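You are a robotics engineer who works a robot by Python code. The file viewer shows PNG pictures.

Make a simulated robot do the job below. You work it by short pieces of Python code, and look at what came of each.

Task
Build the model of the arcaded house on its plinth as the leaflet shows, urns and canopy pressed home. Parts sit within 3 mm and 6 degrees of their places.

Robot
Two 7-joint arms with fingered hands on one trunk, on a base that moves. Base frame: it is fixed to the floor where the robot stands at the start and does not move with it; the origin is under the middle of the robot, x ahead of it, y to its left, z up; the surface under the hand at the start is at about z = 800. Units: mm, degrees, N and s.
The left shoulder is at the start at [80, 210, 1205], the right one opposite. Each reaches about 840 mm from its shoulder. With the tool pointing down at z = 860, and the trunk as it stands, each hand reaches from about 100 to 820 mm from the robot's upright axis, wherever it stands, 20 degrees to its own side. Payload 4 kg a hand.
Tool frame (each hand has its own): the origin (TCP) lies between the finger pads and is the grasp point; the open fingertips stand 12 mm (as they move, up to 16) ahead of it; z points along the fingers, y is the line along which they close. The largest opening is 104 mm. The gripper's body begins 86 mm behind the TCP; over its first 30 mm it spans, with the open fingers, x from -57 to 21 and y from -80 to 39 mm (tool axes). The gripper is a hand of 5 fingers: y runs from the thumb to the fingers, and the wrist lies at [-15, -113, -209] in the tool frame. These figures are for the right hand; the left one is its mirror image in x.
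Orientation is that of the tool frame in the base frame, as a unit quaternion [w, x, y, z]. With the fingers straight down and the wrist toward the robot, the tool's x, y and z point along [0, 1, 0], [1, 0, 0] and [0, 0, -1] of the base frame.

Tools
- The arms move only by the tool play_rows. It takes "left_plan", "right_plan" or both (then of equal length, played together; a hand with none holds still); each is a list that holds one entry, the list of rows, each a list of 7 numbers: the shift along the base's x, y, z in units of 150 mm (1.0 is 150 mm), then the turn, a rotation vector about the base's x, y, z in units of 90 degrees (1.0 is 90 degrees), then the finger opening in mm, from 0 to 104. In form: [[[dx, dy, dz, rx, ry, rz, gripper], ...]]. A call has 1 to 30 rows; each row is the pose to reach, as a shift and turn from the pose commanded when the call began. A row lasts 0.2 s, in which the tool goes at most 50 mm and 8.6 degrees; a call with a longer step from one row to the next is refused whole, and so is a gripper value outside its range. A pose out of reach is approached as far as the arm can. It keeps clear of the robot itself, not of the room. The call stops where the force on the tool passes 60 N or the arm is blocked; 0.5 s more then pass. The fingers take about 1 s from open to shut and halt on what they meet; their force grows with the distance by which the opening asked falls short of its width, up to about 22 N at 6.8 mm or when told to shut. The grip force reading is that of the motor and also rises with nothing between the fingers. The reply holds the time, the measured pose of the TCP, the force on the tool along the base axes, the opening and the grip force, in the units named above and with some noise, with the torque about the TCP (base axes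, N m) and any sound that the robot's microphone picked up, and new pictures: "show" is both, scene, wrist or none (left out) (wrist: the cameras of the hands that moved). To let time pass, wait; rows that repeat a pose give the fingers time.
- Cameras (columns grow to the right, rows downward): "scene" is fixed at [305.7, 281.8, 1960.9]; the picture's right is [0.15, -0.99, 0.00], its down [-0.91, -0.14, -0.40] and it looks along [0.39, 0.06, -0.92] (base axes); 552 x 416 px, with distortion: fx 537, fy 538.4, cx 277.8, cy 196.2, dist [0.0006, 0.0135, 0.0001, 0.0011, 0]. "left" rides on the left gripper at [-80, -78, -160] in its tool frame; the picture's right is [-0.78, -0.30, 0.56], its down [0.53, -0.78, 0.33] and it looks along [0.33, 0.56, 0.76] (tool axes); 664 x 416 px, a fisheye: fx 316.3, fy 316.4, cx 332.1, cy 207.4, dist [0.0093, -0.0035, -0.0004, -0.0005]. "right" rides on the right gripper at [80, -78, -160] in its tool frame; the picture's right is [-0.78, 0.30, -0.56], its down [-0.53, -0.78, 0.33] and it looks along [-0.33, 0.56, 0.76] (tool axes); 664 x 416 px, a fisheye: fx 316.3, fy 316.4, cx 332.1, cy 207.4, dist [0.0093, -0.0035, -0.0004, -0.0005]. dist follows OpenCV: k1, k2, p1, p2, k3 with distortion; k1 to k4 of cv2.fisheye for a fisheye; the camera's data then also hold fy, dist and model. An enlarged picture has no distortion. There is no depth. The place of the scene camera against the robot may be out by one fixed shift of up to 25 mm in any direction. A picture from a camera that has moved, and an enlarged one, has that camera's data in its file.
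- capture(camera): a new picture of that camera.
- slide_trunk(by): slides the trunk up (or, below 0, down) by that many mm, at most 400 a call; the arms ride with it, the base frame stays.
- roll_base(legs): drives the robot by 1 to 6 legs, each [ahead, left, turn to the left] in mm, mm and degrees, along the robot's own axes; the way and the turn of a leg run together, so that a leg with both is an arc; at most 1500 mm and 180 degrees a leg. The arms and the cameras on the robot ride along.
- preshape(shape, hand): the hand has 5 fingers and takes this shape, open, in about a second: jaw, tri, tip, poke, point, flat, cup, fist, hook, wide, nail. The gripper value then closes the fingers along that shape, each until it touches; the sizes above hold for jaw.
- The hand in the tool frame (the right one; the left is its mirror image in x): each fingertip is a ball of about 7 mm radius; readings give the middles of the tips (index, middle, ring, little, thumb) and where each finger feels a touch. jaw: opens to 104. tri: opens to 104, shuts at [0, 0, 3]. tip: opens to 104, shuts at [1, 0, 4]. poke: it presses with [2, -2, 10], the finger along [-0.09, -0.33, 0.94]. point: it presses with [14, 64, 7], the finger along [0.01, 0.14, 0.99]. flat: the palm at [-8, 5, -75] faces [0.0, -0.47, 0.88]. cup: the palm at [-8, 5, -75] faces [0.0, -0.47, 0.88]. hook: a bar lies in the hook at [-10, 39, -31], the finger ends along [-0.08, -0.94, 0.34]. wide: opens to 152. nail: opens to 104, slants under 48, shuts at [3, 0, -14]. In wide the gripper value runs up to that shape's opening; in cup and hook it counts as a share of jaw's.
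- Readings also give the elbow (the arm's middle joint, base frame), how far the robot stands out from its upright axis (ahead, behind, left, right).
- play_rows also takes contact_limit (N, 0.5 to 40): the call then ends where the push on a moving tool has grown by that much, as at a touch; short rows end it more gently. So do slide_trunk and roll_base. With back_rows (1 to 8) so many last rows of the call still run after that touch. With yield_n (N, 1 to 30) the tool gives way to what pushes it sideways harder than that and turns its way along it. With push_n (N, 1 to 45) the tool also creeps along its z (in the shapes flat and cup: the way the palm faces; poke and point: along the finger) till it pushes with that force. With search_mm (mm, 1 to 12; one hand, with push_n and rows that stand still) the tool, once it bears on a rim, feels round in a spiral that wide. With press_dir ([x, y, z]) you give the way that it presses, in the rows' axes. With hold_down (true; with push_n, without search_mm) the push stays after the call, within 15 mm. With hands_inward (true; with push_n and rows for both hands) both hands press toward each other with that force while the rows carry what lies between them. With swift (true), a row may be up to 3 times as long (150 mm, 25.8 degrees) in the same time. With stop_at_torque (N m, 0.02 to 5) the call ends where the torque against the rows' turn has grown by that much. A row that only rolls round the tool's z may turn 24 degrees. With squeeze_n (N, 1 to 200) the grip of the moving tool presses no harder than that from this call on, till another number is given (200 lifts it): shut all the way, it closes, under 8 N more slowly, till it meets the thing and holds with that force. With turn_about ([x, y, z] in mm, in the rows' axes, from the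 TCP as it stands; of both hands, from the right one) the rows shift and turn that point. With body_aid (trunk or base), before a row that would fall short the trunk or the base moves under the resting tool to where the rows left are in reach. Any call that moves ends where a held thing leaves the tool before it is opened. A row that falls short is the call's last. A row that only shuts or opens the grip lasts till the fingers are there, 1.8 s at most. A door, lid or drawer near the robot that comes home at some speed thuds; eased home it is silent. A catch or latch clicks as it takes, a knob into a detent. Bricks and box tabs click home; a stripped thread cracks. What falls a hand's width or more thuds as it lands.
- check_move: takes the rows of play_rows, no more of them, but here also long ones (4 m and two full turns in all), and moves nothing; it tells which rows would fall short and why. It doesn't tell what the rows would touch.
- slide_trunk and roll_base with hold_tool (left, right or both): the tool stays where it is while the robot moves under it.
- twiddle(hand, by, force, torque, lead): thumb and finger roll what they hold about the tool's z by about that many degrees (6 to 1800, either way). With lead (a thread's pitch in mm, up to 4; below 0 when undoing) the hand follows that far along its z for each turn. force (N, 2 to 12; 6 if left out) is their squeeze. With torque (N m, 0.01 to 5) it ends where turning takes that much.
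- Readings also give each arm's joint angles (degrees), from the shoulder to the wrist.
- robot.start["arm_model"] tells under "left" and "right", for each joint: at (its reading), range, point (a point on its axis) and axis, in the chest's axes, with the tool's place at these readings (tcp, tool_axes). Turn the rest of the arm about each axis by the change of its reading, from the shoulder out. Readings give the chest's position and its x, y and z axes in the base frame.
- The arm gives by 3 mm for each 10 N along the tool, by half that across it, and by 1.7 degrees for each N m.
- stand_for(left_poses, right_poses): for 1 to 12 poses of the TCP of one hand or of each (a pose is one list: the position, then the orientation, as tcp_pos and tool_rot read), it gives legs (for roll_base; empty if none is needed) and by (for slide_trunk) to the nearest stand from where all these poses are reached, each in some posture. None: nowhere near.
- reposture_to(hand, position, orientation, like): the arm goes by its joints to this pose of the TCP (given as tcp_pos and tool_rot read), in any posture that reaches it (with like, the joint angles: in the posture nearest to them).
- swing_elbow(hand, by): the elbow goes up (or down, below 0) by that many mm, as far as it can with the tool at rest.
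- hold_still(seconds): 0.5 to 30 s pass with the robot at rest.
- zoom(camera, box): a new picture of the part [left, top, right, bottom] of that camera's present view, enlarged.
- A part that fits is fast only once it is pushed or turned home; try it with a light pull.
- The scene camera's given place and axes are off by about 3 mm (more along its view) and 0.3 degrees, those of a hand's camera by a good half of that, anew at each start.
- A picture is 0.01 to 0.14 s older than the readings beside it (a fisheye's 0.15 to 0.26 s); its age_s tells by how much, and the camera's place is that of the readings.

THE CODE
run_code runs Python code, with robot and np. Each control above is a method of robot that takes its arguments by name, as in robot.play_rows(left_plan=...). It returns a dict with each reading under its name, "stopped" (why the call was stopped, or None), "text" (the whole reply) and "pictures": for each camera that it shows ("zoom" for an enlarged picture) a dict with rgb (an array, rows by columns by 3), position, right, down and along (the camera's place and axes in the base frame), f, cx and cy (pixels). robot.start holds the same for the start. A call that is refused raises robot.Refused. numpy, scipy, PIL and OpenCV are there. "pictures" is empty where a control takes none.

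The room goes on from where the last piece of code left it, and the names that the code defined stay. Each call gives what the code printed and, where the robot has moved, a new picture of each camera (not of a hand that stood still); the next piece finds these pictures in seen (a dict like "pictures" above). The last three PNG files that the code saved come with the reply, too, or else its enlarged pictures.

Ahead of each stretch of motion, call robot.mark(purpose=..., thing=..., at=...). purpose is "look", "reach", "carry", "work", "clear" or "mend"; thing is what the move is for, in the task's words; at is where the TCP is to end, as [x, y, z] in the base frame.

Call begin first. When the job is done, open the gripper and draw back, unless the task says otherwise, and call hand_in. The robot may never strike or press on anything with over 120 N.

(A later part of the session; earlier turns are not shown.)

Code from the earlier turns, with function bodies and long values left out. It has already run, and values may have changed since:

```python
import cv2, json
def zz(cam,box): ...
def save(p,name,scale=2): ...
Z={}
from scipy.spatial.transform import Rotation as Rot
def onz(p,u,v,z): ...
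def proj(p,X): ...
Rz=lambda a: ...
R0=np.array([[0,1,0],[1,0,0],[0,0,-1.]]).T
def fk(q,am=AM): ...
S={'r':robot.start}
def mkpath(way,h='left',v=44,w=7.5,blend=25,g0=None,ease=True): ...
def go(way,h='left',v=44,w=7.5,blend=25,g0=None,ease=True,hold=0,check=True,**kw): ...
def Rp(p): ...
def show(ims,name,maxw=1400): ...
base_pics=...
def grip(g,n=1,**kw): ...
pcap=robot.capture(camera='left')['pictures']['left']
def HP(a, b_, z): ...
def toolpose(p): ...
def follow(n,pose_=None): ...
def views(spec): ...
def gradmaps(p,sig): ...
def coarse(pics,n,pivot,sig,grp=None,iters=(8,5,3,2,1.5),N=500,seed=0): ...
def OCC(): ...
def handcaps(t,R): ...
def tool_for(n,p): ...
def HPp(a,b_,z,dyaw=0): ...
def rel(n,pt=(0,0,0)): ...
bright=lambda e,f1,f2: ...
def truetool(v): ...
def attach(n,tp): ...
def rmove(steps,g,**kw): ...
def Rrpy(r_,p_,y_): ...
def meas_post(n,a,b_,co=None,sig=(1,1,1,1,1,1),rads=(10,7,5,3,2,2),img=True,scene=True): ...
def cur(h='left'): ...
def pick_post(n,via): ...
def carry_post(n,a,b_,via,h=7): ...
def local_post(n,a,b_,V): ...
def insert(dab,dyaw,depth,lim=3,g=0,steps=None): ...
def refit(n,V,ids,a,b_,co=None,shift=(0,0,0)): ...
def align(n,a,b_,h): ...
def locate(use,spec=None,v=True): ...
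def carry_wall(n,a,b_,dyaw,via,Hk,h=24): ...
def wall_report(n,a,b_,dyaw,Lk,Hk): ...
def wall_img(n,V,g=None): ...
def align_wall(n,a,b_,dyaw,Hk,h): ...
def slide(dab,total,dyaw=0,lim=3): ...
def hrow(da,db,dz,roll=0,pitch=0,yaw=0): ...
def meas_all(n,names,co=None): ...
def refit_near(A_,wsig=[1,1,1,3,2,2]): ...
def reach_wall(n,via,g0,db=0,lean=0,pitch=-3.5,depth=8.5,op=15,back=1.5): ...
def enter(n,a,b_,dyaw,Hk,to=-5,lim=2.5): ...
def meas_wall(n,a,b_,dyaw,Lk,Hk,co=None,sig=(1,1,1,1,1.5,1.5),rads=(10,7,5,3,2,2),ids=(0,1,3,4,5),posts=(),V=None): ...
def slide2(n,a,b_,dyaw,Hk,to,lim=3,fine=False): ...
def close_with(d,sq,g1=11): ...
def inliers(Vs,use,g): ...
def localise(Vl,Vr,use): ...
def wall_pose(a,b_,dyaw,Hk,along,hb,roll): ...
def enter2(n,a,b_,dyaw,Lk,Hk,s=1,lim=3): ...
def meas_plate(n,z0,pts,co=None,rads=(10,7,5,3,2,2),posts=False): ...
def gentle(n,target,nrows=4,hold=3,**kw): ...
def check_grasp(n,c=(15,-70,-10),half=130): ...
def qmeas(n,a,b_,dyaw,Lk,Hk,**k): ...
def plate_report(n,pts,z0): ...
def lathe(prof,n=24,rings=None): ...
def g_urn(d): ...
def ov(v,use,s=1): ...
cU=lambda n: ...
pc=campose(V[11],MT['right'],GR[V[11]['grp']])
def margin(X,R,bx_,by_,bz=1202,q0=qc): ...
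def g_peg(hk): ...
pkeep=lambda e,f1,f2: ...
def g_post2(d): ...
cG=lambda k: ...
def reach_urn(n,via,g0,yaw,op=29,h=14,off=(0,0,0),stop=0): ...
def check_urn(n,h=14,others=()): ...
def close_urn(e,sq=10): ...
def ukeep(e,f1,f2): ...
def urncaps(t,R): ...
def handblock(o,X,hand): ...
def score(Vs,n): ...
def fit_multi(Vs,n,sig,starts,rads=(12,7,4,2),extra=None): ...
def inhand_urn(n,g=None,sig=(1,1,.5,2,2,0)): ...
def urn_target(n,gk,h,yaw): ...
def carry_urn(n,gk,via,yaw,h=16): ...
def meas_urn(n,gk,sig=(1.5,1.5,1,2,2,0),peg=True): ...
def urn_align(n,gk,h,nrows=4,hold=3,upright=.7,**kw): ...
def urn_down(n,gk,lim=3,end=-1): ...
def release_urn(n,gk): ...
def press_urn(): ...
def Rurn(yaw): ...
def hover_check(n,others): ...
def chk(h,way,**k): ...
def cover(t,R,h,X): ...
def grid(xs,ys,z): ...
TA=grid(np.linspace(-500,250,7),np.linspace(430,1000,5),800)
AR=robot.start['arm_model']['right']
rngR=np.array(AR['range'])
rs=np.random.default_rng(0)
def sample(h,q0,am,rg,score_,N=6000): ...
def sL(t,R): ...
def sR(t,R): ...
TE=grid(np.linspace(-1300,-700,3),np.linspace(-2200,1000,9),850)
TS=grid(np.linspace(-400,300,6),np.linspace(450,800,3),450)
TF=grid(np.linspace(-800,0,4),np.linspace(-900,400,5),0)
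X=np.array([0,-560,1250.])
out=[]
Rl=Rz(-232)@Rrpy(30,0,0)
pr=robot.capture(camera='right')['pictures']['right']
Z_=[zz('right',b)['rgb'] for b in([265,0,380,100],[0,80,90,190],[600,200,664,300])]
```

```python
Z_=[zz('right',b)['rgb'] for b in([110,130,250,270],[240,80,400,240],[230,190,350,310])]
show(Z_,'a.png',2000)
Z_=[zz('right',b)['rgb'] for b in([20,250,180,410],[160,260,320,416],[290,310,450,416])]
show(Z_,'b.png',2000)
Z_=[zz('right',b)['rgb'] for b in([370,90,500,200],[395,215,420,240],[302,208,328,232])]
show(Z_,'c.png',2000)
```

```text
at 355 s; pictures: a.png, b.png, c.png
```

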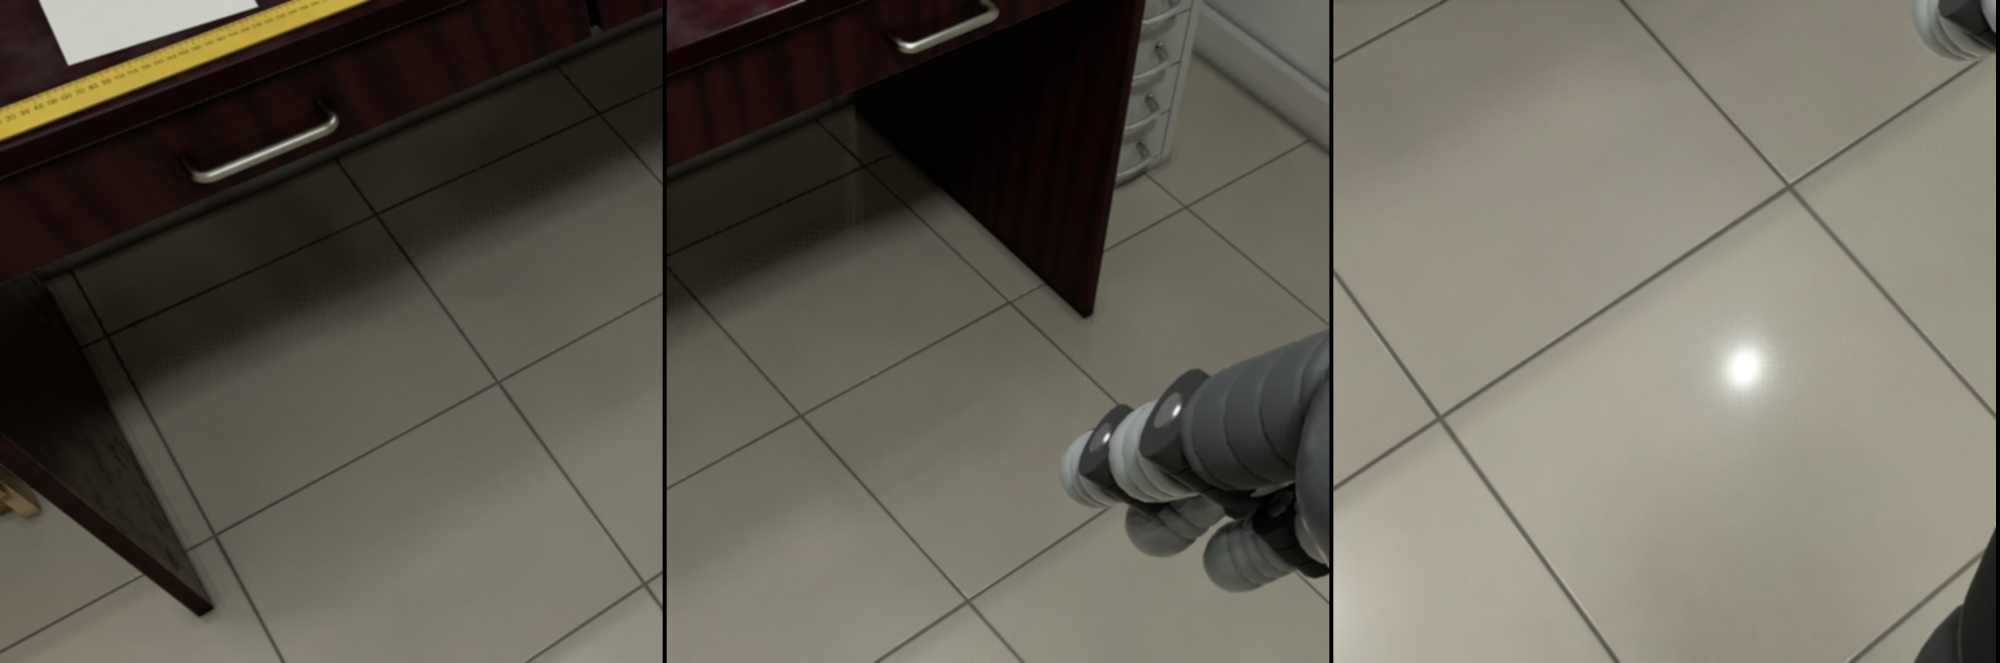

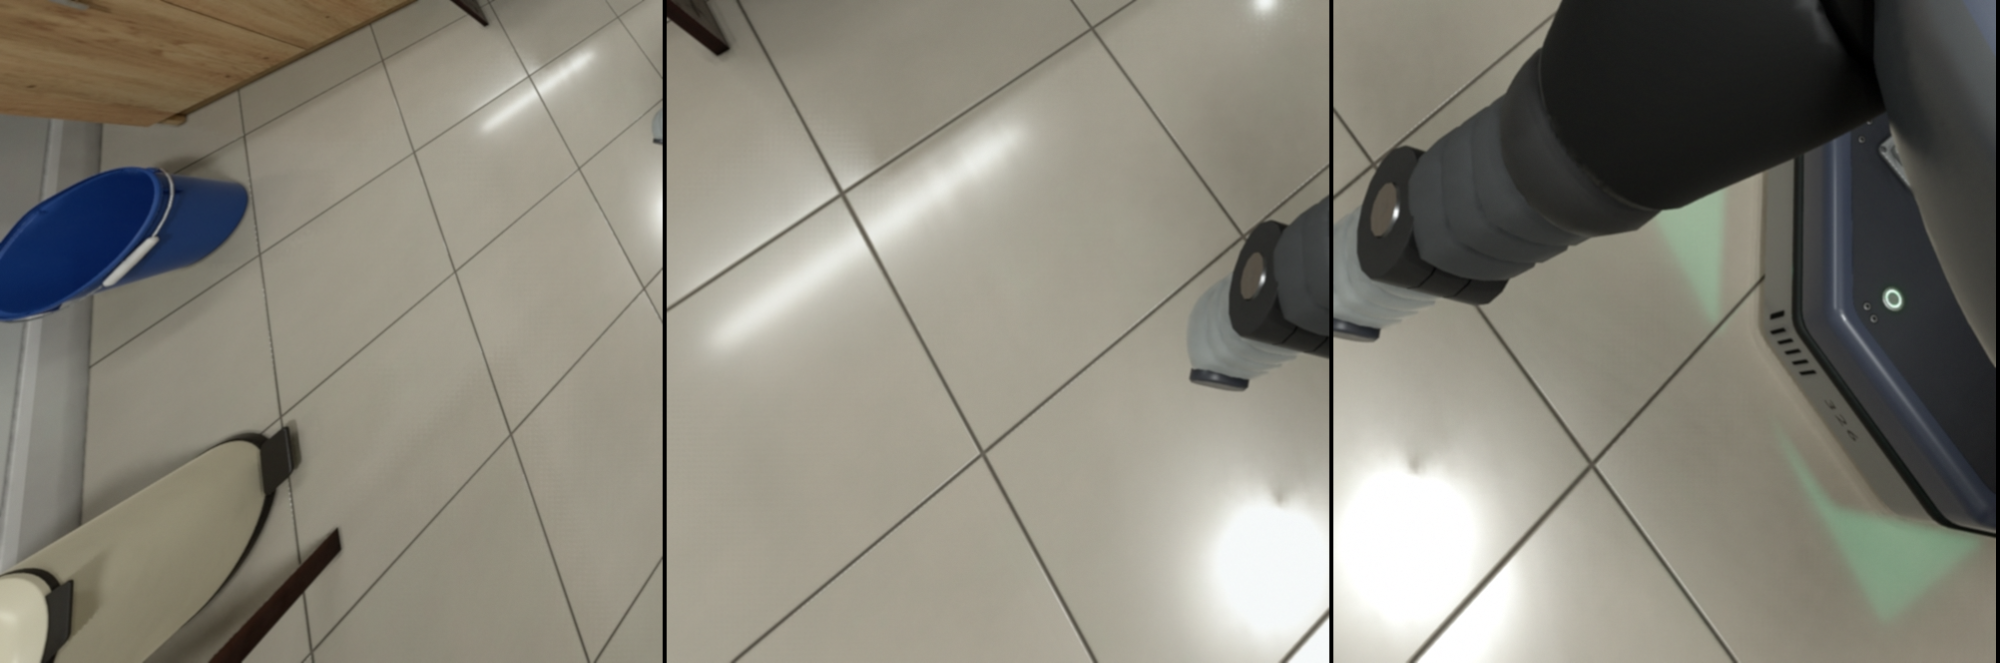

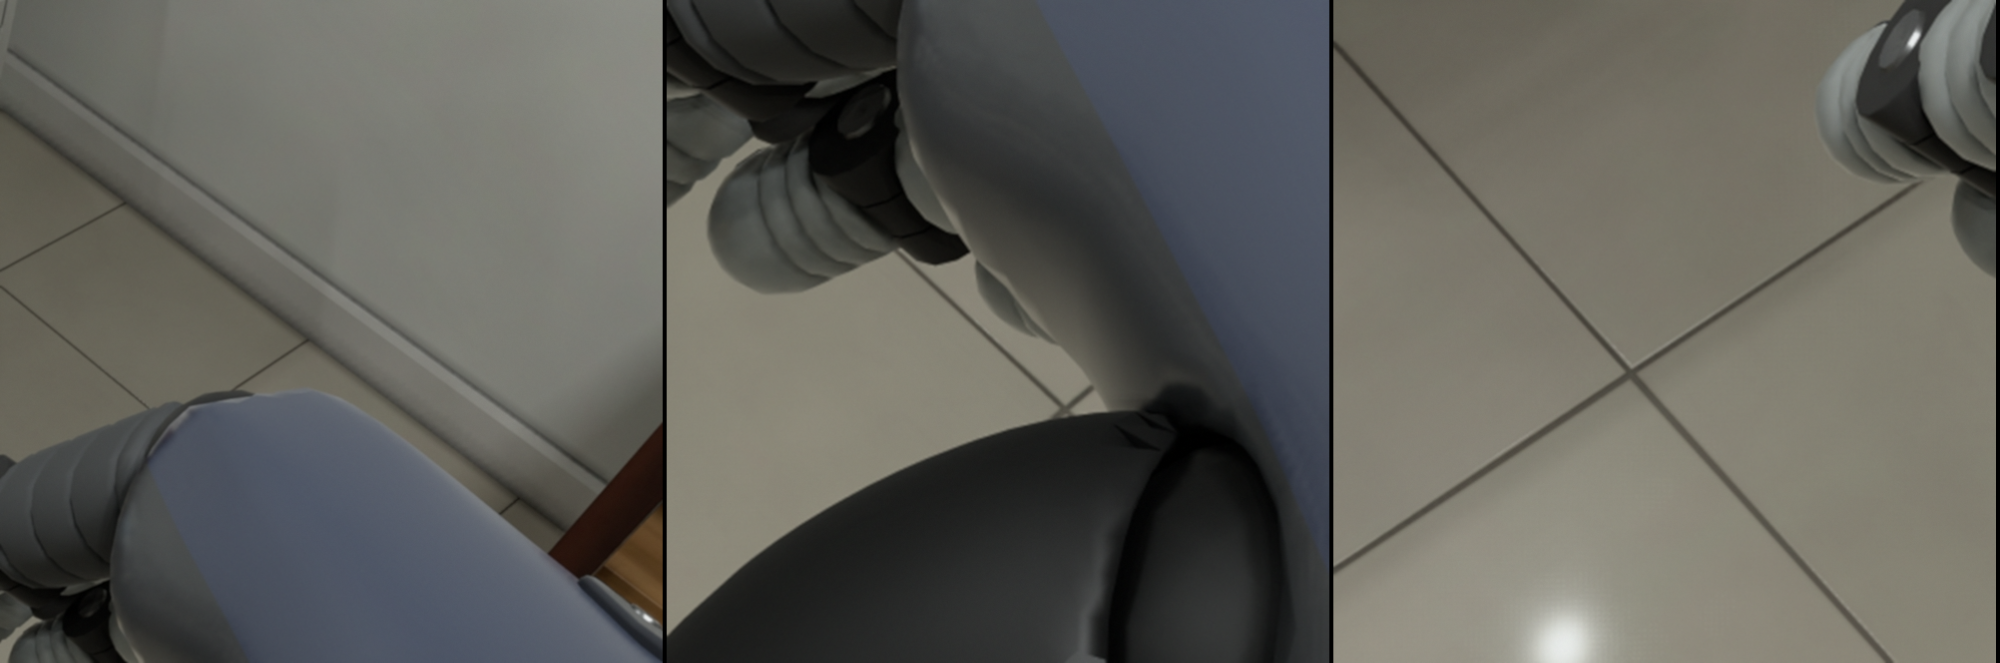

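```python
z1=zz('scene',[322,102,362,138]); z2=zz('scene',[230,80,330,135]); z3=zz('scene',[420,85,520,160])
show([z1['rgb'],z2['rgb'],z3['rgb']],'a.png',1800)
print(len(base_pics), [type(x) for x in base_pics][:3]); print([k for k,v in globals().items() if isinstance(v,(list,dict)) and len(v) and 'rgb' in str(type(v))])
def find_pics(o,path,out,depth=0):
    if depth>3: return
    if isinstance(o,dict):
        if 'rgb' in o and 'position' in o: out.append((path,o)); return
        for k,v in list(o.items()): find_pics(v,path+'.'+str(k),out,depth+1)
    elif isinstance(o,(list,tuple)) and len(o)<60:
        for k,v in enumerate(o): find_pics(v,path+'.'+str(k),out,depth+1)
ALLP=[]
for k,v in list(globals().items()):
    if not k.startswith('_') and k not in('ALLP','OB','GR'): find_pics(v,k,ALLP)
Xb=np.array([1003,226,830.]); seen_=set()
for pth,p_ in ALLP:
    key=tuple(np.round(p_['position'],0))
    try: u,v=proj(p_,Xb)[0]
    except Exception: continue
    H_,W_=p_['rgb'].shape[:2]
    if 0<u<W_ and 0<v<H_ and key not in seen_ and (Xb-p_['position'])@p_['along']>0: seen_.add(key); print(pth,key,round(u),round(v))
```

```text
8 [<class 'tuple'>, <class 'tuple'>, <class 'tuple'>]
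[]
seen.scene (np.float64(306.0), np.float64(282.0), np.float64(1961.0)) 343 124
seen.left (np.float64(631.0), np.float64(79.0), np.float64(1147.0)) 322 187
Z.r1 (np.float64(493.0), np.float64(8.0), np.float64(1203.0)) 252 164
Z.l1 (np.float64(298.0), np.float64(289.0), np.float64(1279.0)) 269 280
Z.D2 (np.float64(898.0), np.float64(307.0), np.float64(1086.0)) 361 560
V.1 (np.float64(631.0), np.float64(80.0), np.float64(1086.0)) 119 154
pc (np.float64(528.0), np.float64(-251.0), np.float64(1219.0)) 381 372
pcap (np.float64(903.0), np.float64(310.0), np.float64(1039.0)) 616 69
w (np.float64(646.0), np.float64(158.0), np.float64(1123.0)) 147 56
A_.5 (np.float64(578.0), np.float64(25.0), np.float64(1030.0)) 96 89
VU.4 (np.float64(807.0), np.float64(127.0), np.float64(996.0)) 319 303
at 355 s; pictures: a.png
```

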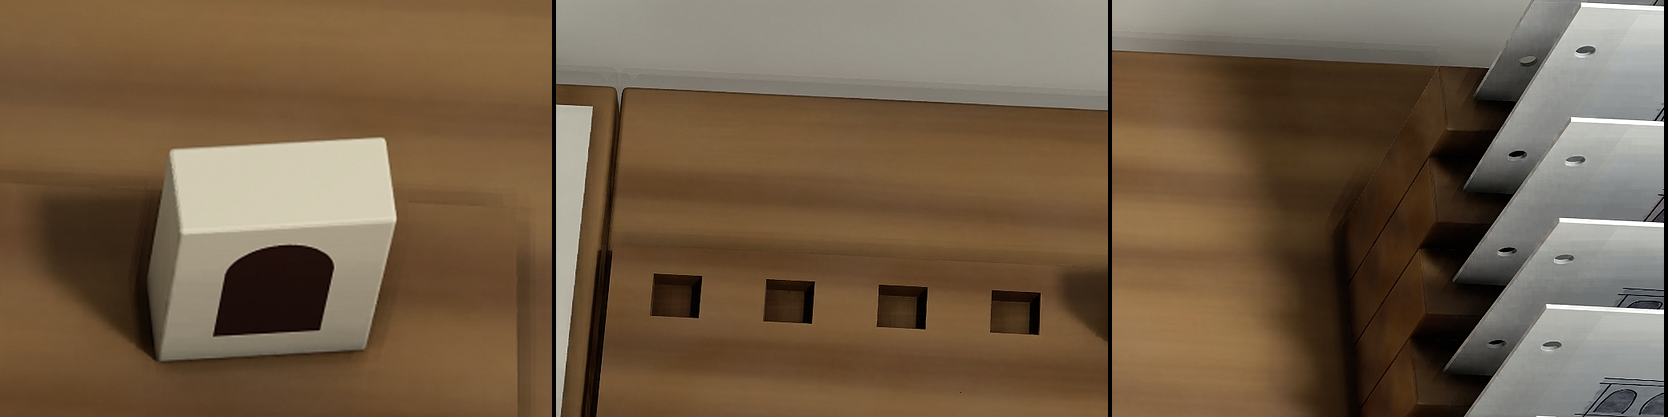

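```python
ims=[]
for p_ in (Z['D2'],pcap,pc):
    im=p_['rgb'].copy()
    for X in ([1000,226,837],[1008,228,830],[997,240,837],[1003,212,837]):
        u,v=proj(p_,np.array(X,float))[0]; cv2.circle(im,(int(u),int(v)),3,(0,255,255),-1)
    ims.append(im)
show(ims,'a.png',2000)
```

```text
at 355 s; pictures: a.png
```

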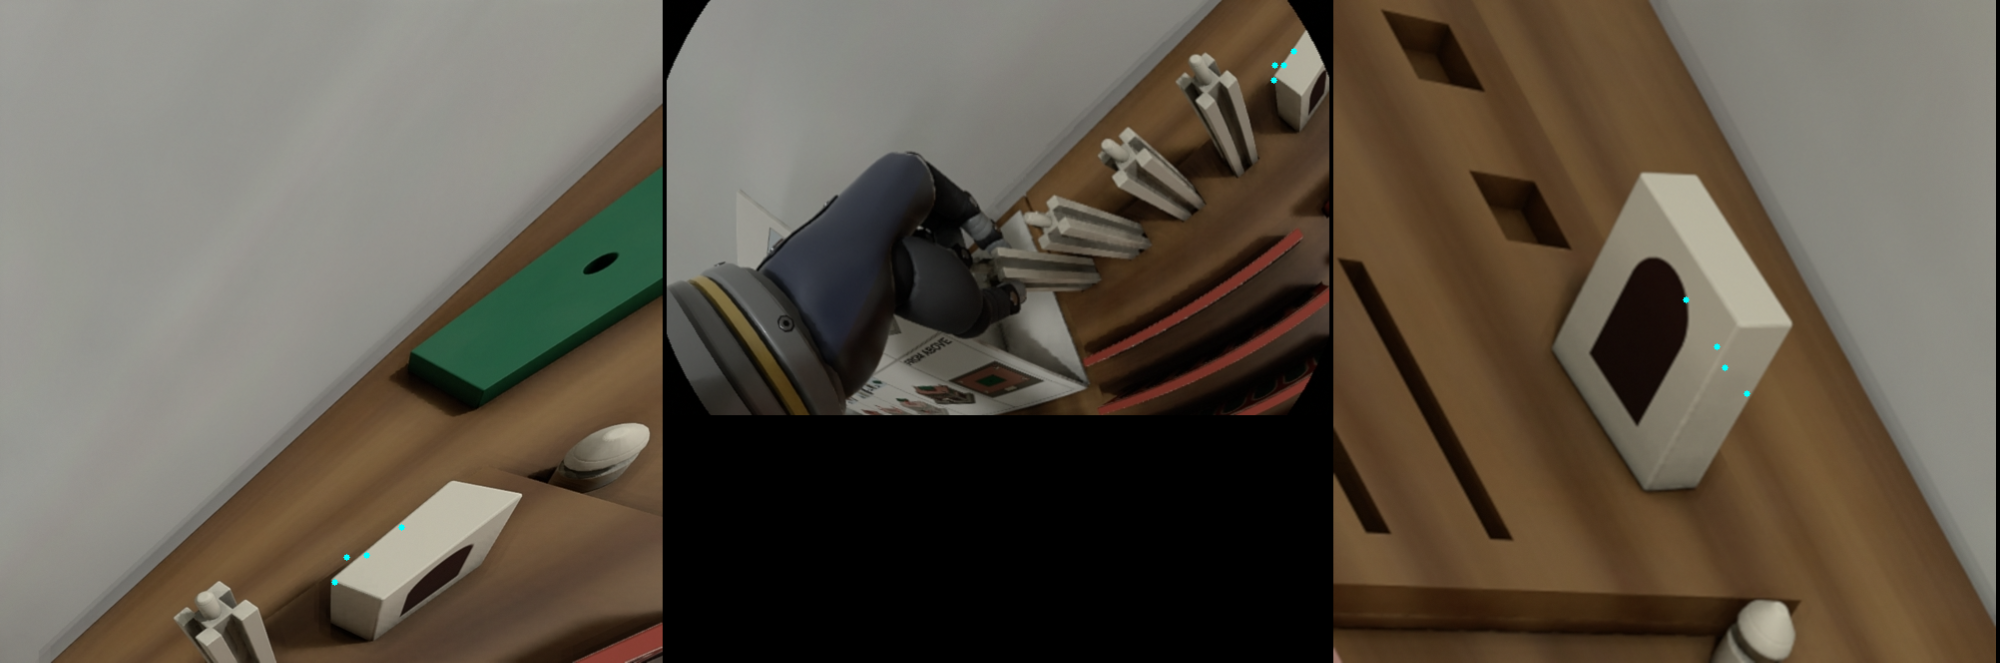

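```python
TU=grid(np.linspace(620,1130,5),np.linspace(-650,900,9),0)
best=[]
for X in ((330,-560,1000),(300,-520,1000),(380,-500,980)):
  for ro in(-15,0,15):
    for pt in(0,-15,-30):
        for yw in(-15,0,15,30):
            Rl=Rz(yw)@Rrpy(ro,pt,0); cv,c=cover(np.array(X,float),Rl,'right',TU); best.append((cv.mean(),X,ro,pt,yw,np.round(c)))
best.sort(key=lambda o:-o[0]); print(*best[:6],sep='\n')
robot.mark(purpose='look',thing='fourth urn',at=[400,-600,1000])
r=go([(np.array([200,-700,1220.]),Rz(-170)@Rrpy(15,-15,0),104),(np.array([400,-720,1130.]),Rz(-100)@Rrpy(0,-20,0),104)],h='right',g0=104,v=48,w=8.2,blend=80)
for X,ro,pt,yw in(((400,-620,1000),0,-10,-5),((420,-600,1000),0,-10,0),((450,-600,1000),0,-15,0)):
    rows=mkpath([(np.array(X,float),Rz(yw)@Rrpy(ro,pt,0),104)],'right',g0=104,v=48,w=8.2); cv,c=cover(np.array(X,float),Rz(yw)@Rrpy(ro,pt,0),'right',TU)
    print(X,cv.mean(),c,len(rows),robot.check_move(right_plan=[rows])['text'].split('\n')[0][:200])
pr=robot.capture(camera='right')['pictures']['right']; save(pr,'a.png',2.2)
```

```text
(np.float64(1.0), (330, -560, 1000), -15, -15, 30, array([ 175., -512., 1109.]))
(np.float64(1.0), (330, -560, 1000), 0, -15, 15, array([ 197., -513., 1134.]))
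(np.float64(1.0), (330, -560, 1000), 0, -15, 30, array([ 189., -549., 1134.]))
(np.float64(1.0), (330, -560, 1000), 15, 0, 0, array([ 252., -524., 1175.]))
(np.float64(1.0), (300, -520, 1000), -15, -15, 30, array([ 145., -472., 1109.]))
(np.float64(1.0), (300, -520, 1000), 0, -15, 15, array([ 167., -473., 1134.]))
t 359.4 stop None | rpy [ -0.53 -19.69 -99.69] | tcp_pos=[399.9, -717.4, 1127.5] contact_force=[-0.6, -0.2, -0.1] moment=[-0.03, 0.01, 0.01] finger_gap=103.7 finger_force=0.0 joint angles=[42.2, 95.0, 76.9, 94.1, -59.3, -58.1, -44.7]
(400, -620, 1000) 0.6888888888888889 [ 302.77 -531.19 1144.02] 14 every row is in reach
(420, -600, 1000) 0.7777777777777778 [ 315.4  -520.   1144.02] 15 every row is in reach
(450, -600, 1000) 0.6888888888888889 [ 333.25 -520.   1134.36] 15 every row is in reach
at 359 s; pictures: scene, right, a.png
```

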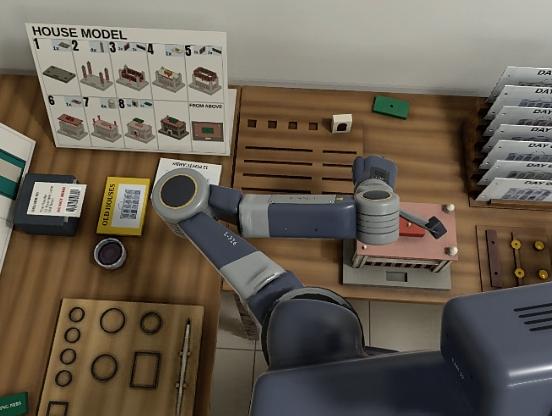

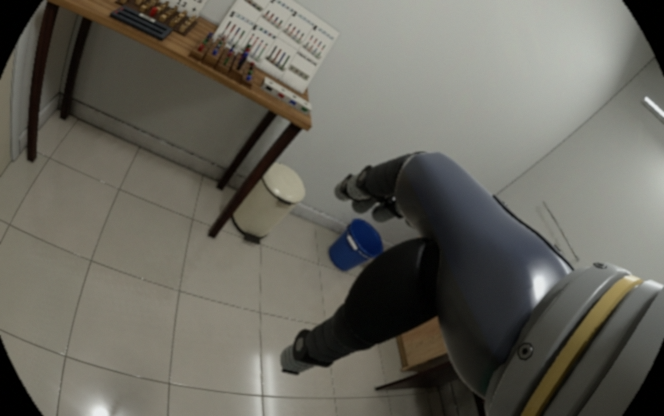

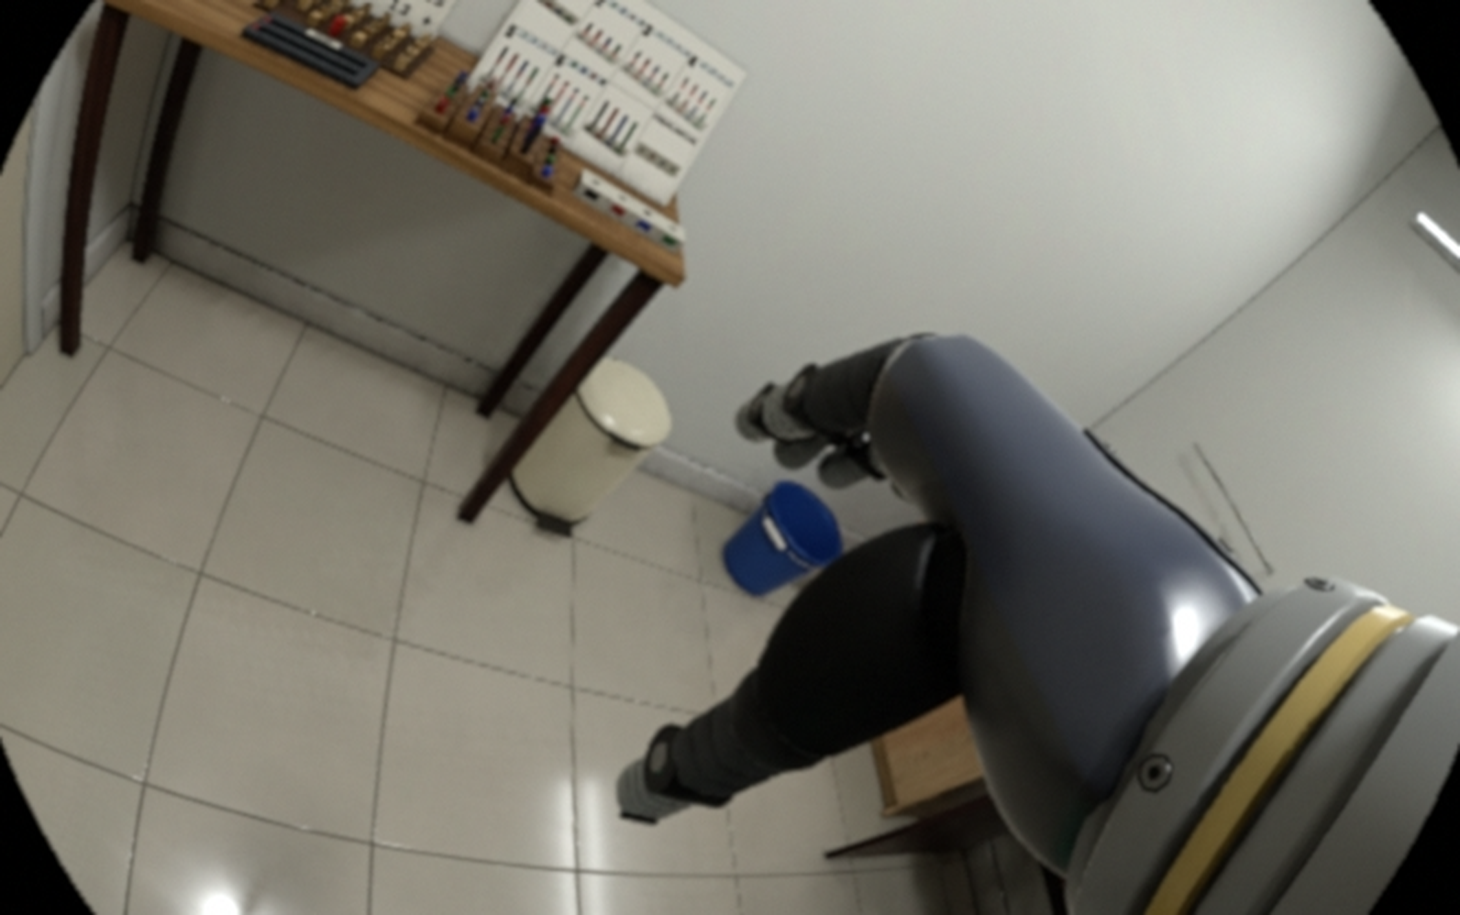

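```python
Z_=[zz('right',b)['rgb'] for b in([30,0,130,70],[100,0,200,80],[10,90,200,260])]
show(Z_,'b.png',2000)
X=np.array([440,-540,960.]); Rl=Rz(15)@Rrpy(0,-12,0)
print(cover(X,Rl,'right',TU)[0].mean())
robot.mark(purpose='look',thing='fourth urn',at=list(X))
r=go([(X,Rl,104)],h='right',g0=104,v=48,w=8.2,hold=2)
pr=robot.capture(camera='right')['pictures']['right']; save(pr,'a.png',2.4)
```

```text
0.9777777777777777
t 363.3 stop None | rpy [  0.34 -12.33  15.  ] | tcp_pos=[439.5, -542.0, 960.5] contact_force=[0.2, -1.5, 0.2] moment=[0.0, -0.04, 0.01] finger_gap=103.7 finger_force=0.0 joint angles=[72.6, 101.9, 120.1, 76.6, -91.5, -110.5, -157.0]
at 363 s; pictures: scene, right, b.png, a.png
```

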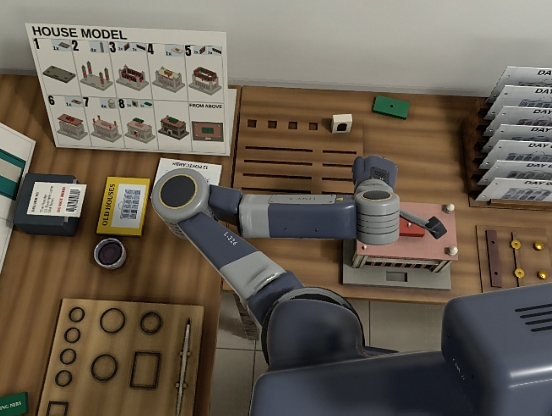

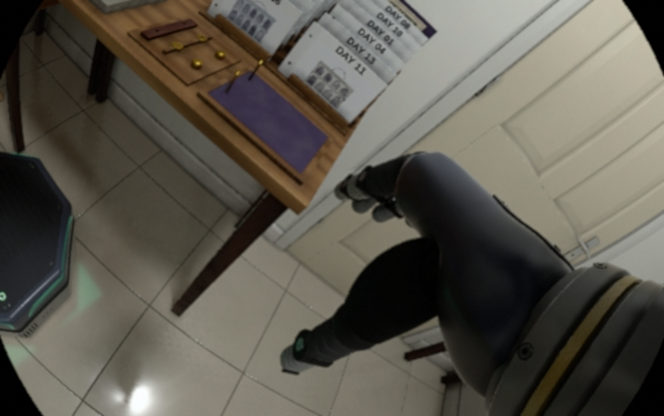

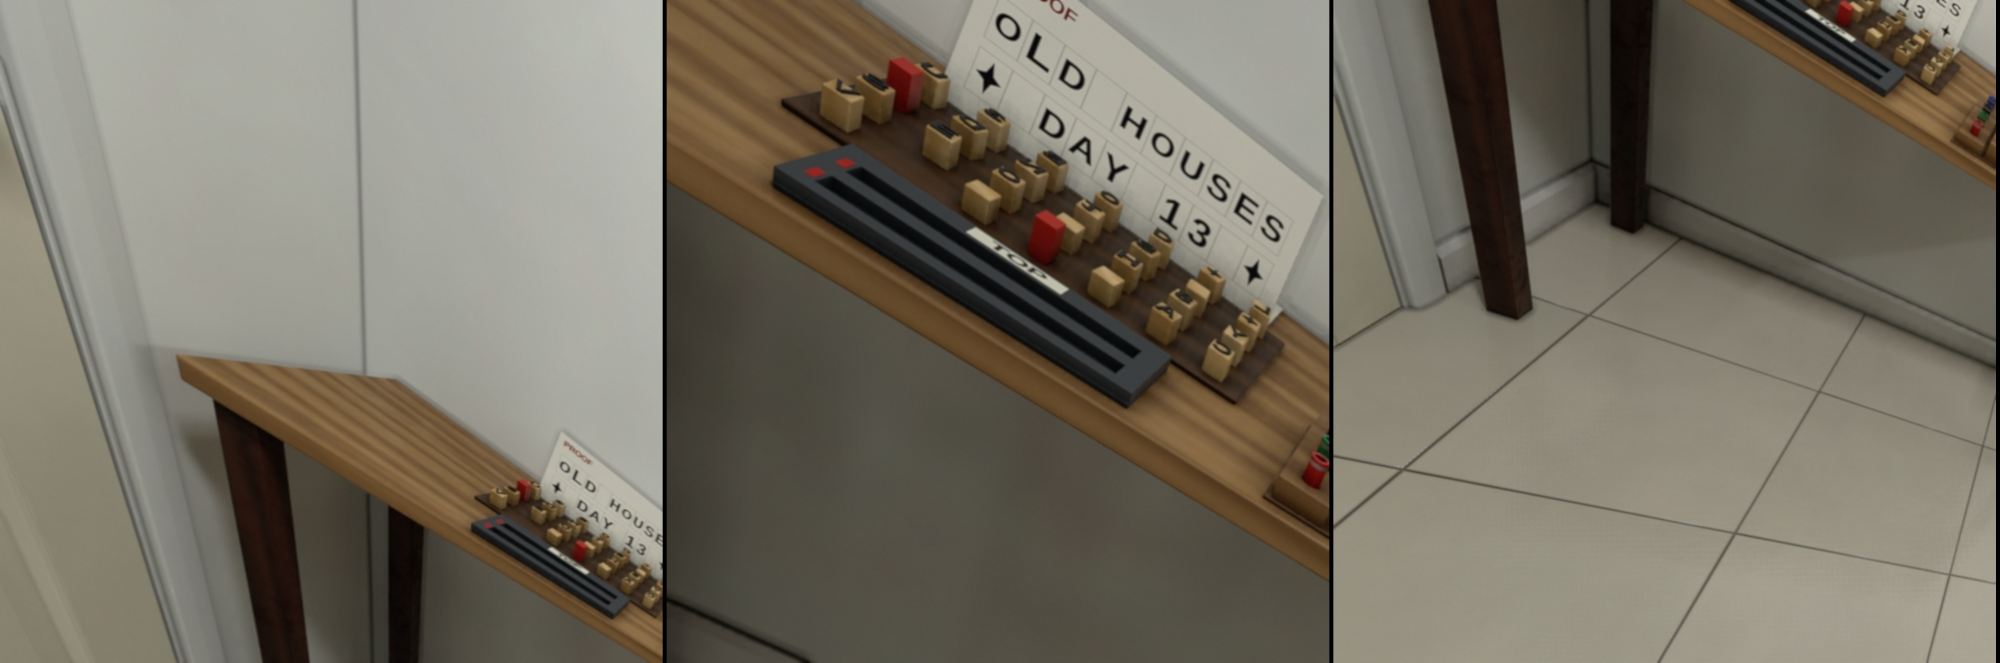

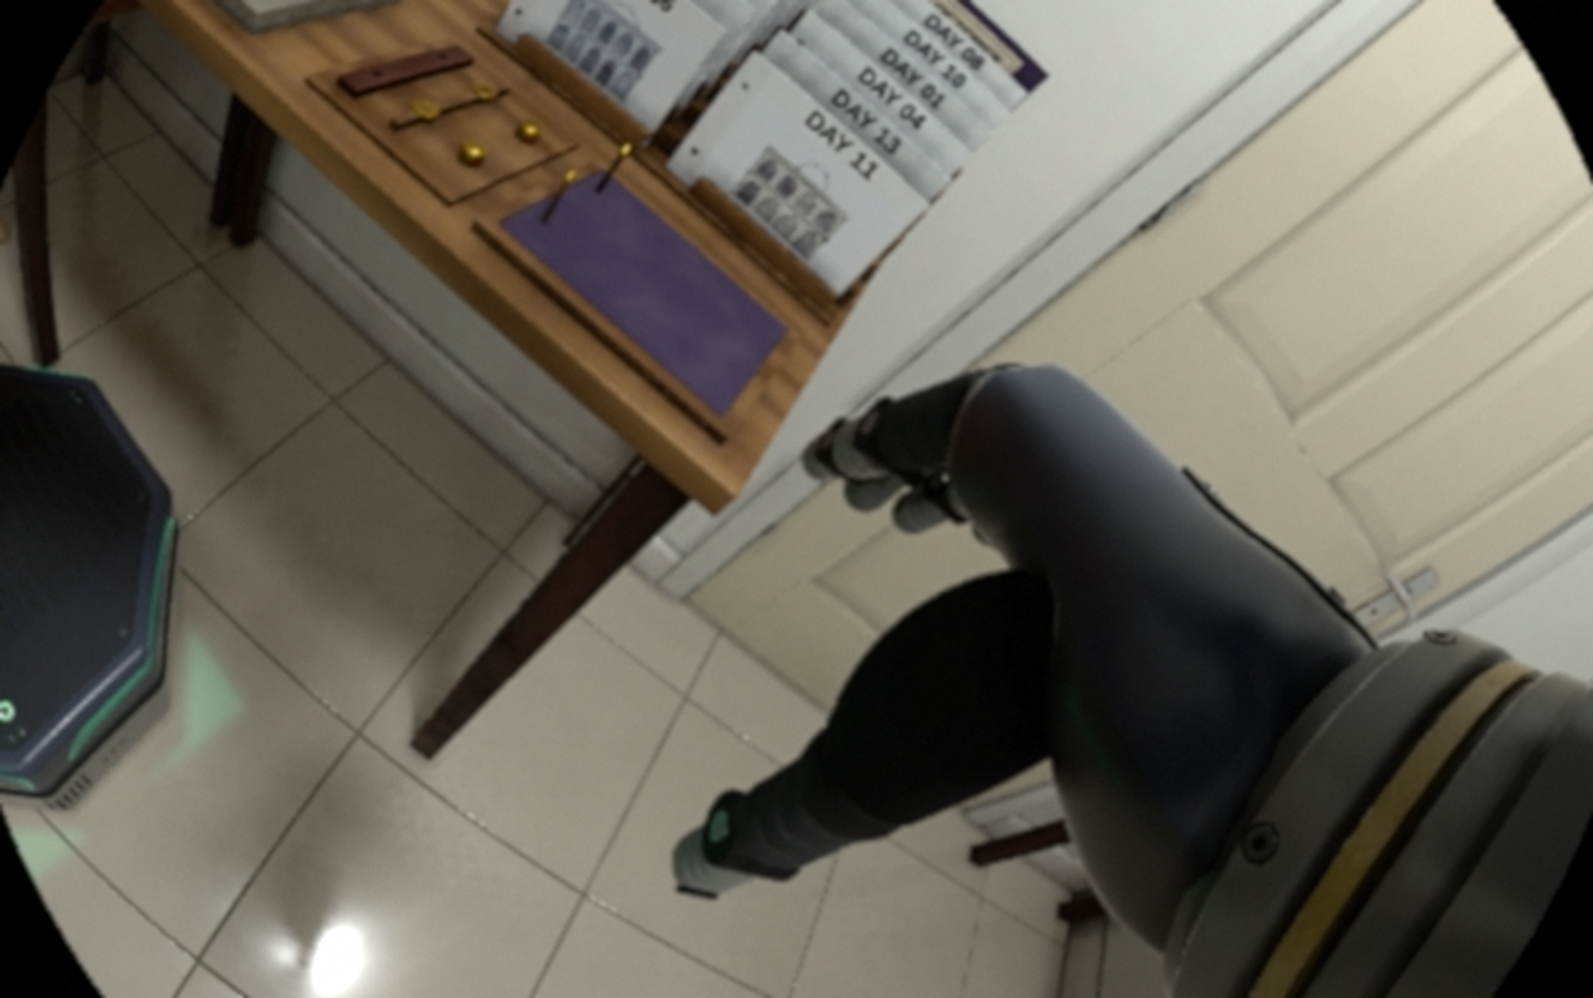

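```python
def gam(a,g=.6): return (255*(a/255.)**g).astype(np.uint8)
Z_=[gam(zz('right',b)['rgb']) for b in([0,0,120,150],[60,70,200,210],[130,140,300,310])]
show(Z_,'a.png',2000)
Z_=[gam(zz('right',b)['rgb']) for b in([0,0,50,70],[0,50,70,160],[20,0,100,80])]
show(Z_,'b.png',2000)
```

```text
at 363 s; pictures: a.png, b.png
```

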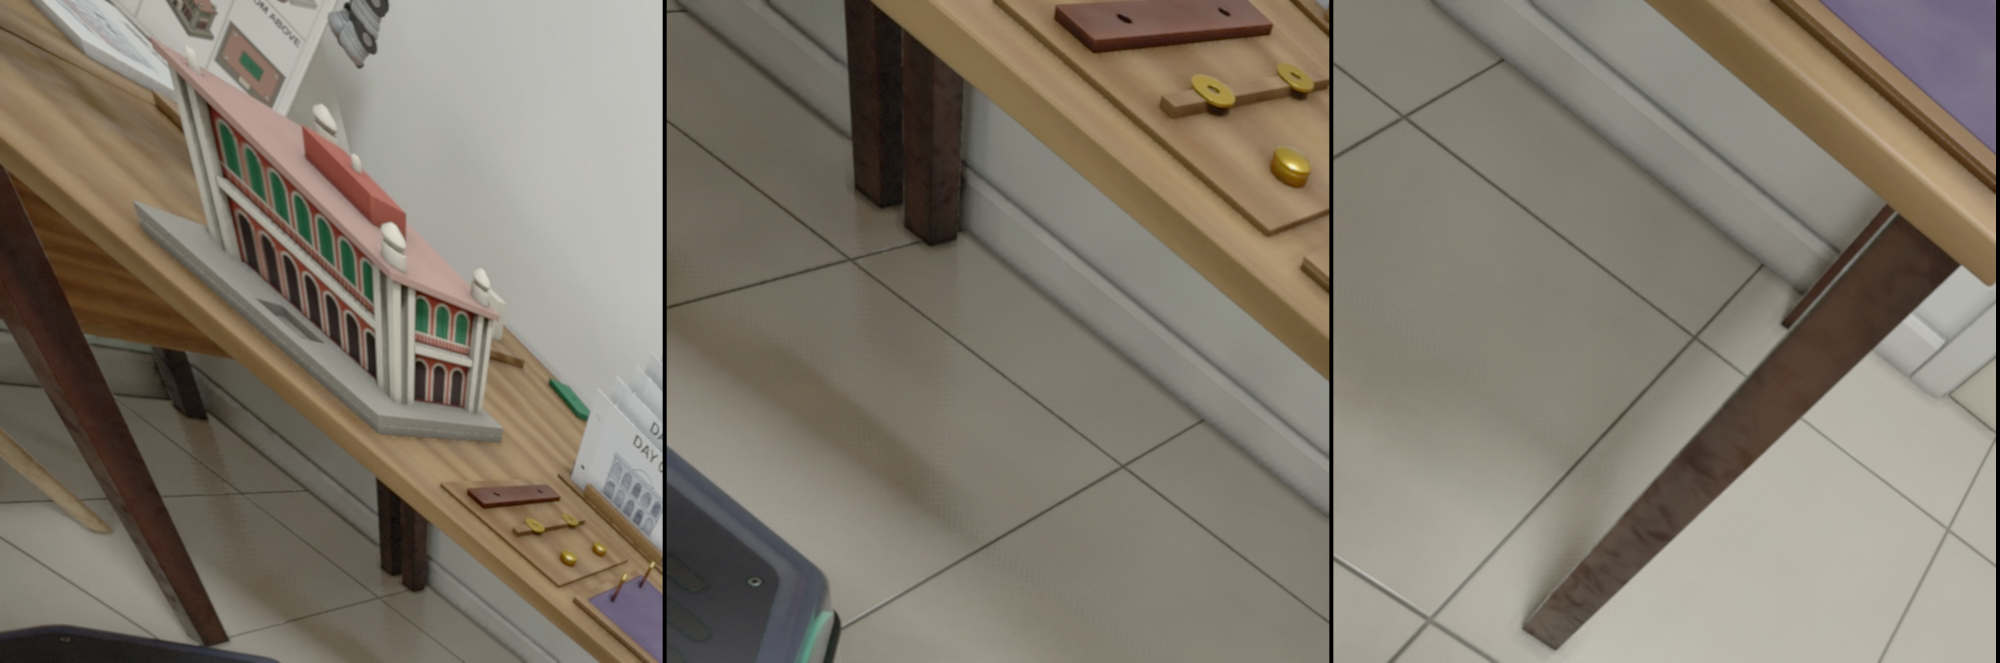

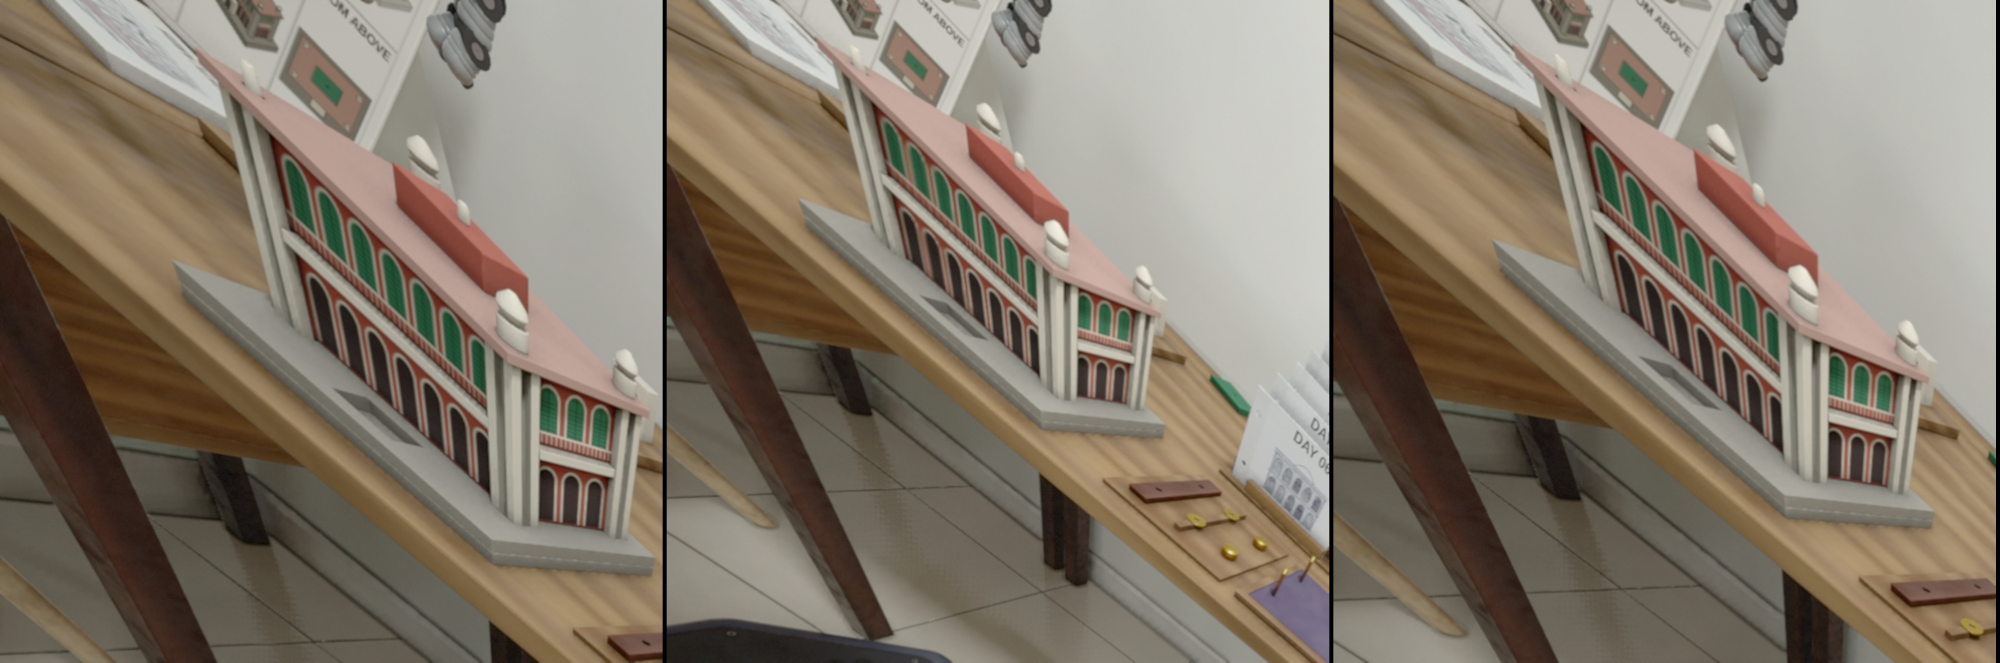

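```python
bxy=np.array(S['r']['robot x, y, heading'][:2]); C0_=np.array(S['r']['chest position'])
def clear_(c,X):
    ts=np.linspace(.02,.98,50)[None,:,None]; P_=c+(X[:,None,:]-c)*ts; rr=np.linalg.norm(P_[...,:2]-bxy,axis=2); z=P_[...,2]
    bl=((rr<290)&(z<290))|((rr<120)&(z<1000))|((rr<230)&(z>=1000)&(z<1400))
    on=(P_[...,1]>400)&(P_[...,0]>-330)&(P_[...,0]<1110)
    bl|=on&(np.abs(z-785)<22)&(X[:,None,2]<700); bl|=on&(np.abs(z-440)<22)&(X[:,None,2]<400)
    return ~bl.any(1)
TF2=np.r_[grid(np.linspace(-800,0,5),np.linspace(-100,900,6),10),grid(np.linspace(100,500,3),np.linspace(400,800,3),10)]
TS2=grid(np.linspace(-280,1000,8),np.linspace(450,850,3),470)
qR=np.array(S['r']['right_joint angles']); out=[]
for i in range(14000):
    q=np.clip(qR+rs.normal(0,38,7),rngR[:,0]+8,rngR[:,1]-8); t,R,pts=fk(q,AR); t=t+C0_
    if t[2]<600 or t[0]>520 or t[1]>-400 or np.hypot(*(t-C0_)[:2])<430: continue
    a,c=cover(t,R,'right',TF2)
    if a.mean()<.4: continue
    b,_=cover(t,R,'right',TS2); sa=(a&clear_(c,TF2)).mean(); sb=(b&clear_(c,TS2)).mean()
    out.append((sa+.6*sb-np.linalg.norm(q-qR)/700,sa,sb,q,t,R,c))
out.sort(key=lambda o:-o[0]); t0,R0_=cur('right')
for o in out[:10]:
    rows=mkpath([(o[4],o[5],104)],'right',g0=104,v=48,w=8.2)
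    print(np.round(o[:3],2),np.round(o[3]),np.round(o[4]),np.round(Rot.from_matrix(o[5]@R0.T).as_euler('xyz',degrees=True)),np.round(o[6]),len(rows),robot.check_move(right_plan=[rows])['text'].split('\n')[0][:110])
```

```text
[1.12 0.85 0.62] [  99.   66.  101.   32. -111. -107. -164.] [ 181. -451.  791.] [34. -2. 43.] [ 134. -524.  966.] 9 every row is in reach
[1.1  0.82 0.62] [  99.   95.  132.   44. -141. -105. -164.] [ 200. -511.  923.] [23.  1. 40.] [ 137. -550. 1103.] 8 every row is in reach
[1.09 0.77 0.71] [  77.   86.  139.   52. -149.  -93. -164.] [ 305. -495.  835.] [31. -2. 65.] [ 283. -577. 1011.] 10 every row is in reach
[1.09 0.77 0.67] [  75.   61.  105.   45. -100. -107. -151.] [ 317. -433.  761.] [40. -0. 40.] [ 283. -516.  935.] 9 every row is in reach
[1.09 0.87 0.5 ] [  99.   86.  101.   42. -120. -107. -164.] [ 120. -499.  940.] [32. 14. 36.] [ 104. -533. 1131.] 9 every row is in reach
[1.09 0.87 0.5 ] [  99.   77.   94.   48. -115. -107. -163.] [ 108. -439.  911.] [40. 14. 31.] [ 100. -493. 1098.] 10 every row is in reach
[1.08 0.77 0.71] [  85.   85.  139.   29. -149. -107. -161.] [ 318. -568.  868.] [26. -2. 66.] [ 283. -644. 1045.] 10 every row is in reach
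[1.07 0.79 0.67] [  93.   77.  139.   28. -150. -107. -164.] [ 261. -506.  821.] [29. -9. 60.] [ 215. -602.  985.] 9 every row is in reach
[1.07 0.77 0.67] [  88.   97.  139.   47. -147. -107. -164.] [ 288. -524.  927.] [24. -4. 52.] [ 225. -591. 1100.] 8 every row is in reach
[1.07 0.82 0.62] [  99.   88.  139.   32. -156. -107. -164.] [ 192. -527.  899.] [31. -1. 55.] [ 156. -600. 1076.] 9 every row is in reach
at 363 s; pictures: scene
```

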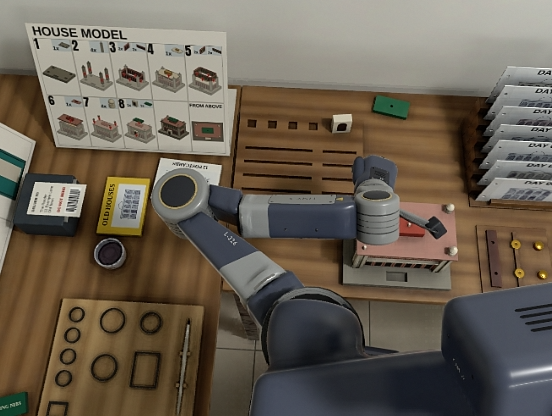

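```python
o=out[0]
robot.mark(purpose='look',thing='fourth urn',at=list(o[4]))
r=go([(o[4],o[5],104)],h='right',g0=104,v=46,w=8,hold=2)
pr=robot.capture(camera='right')['pictures']['right']; save(pr,'a.png',2.4)
```

```text
t 365.7 stop None | rpy [33.43 -2.18 42.7 ] | tcp_pos=[179.8, -450.1, 792.2] contact_force=[1.3, -1.2, -0.2] moment=[0.02, -0.01, 0.0] finger_gap=103.7 finger_force=0.0 joint angles=[100.5, 69.4, 112.4, 32.1, -122.7, -104.4, -163.0]
at 366 s; pictures: scene, right, a.png
```

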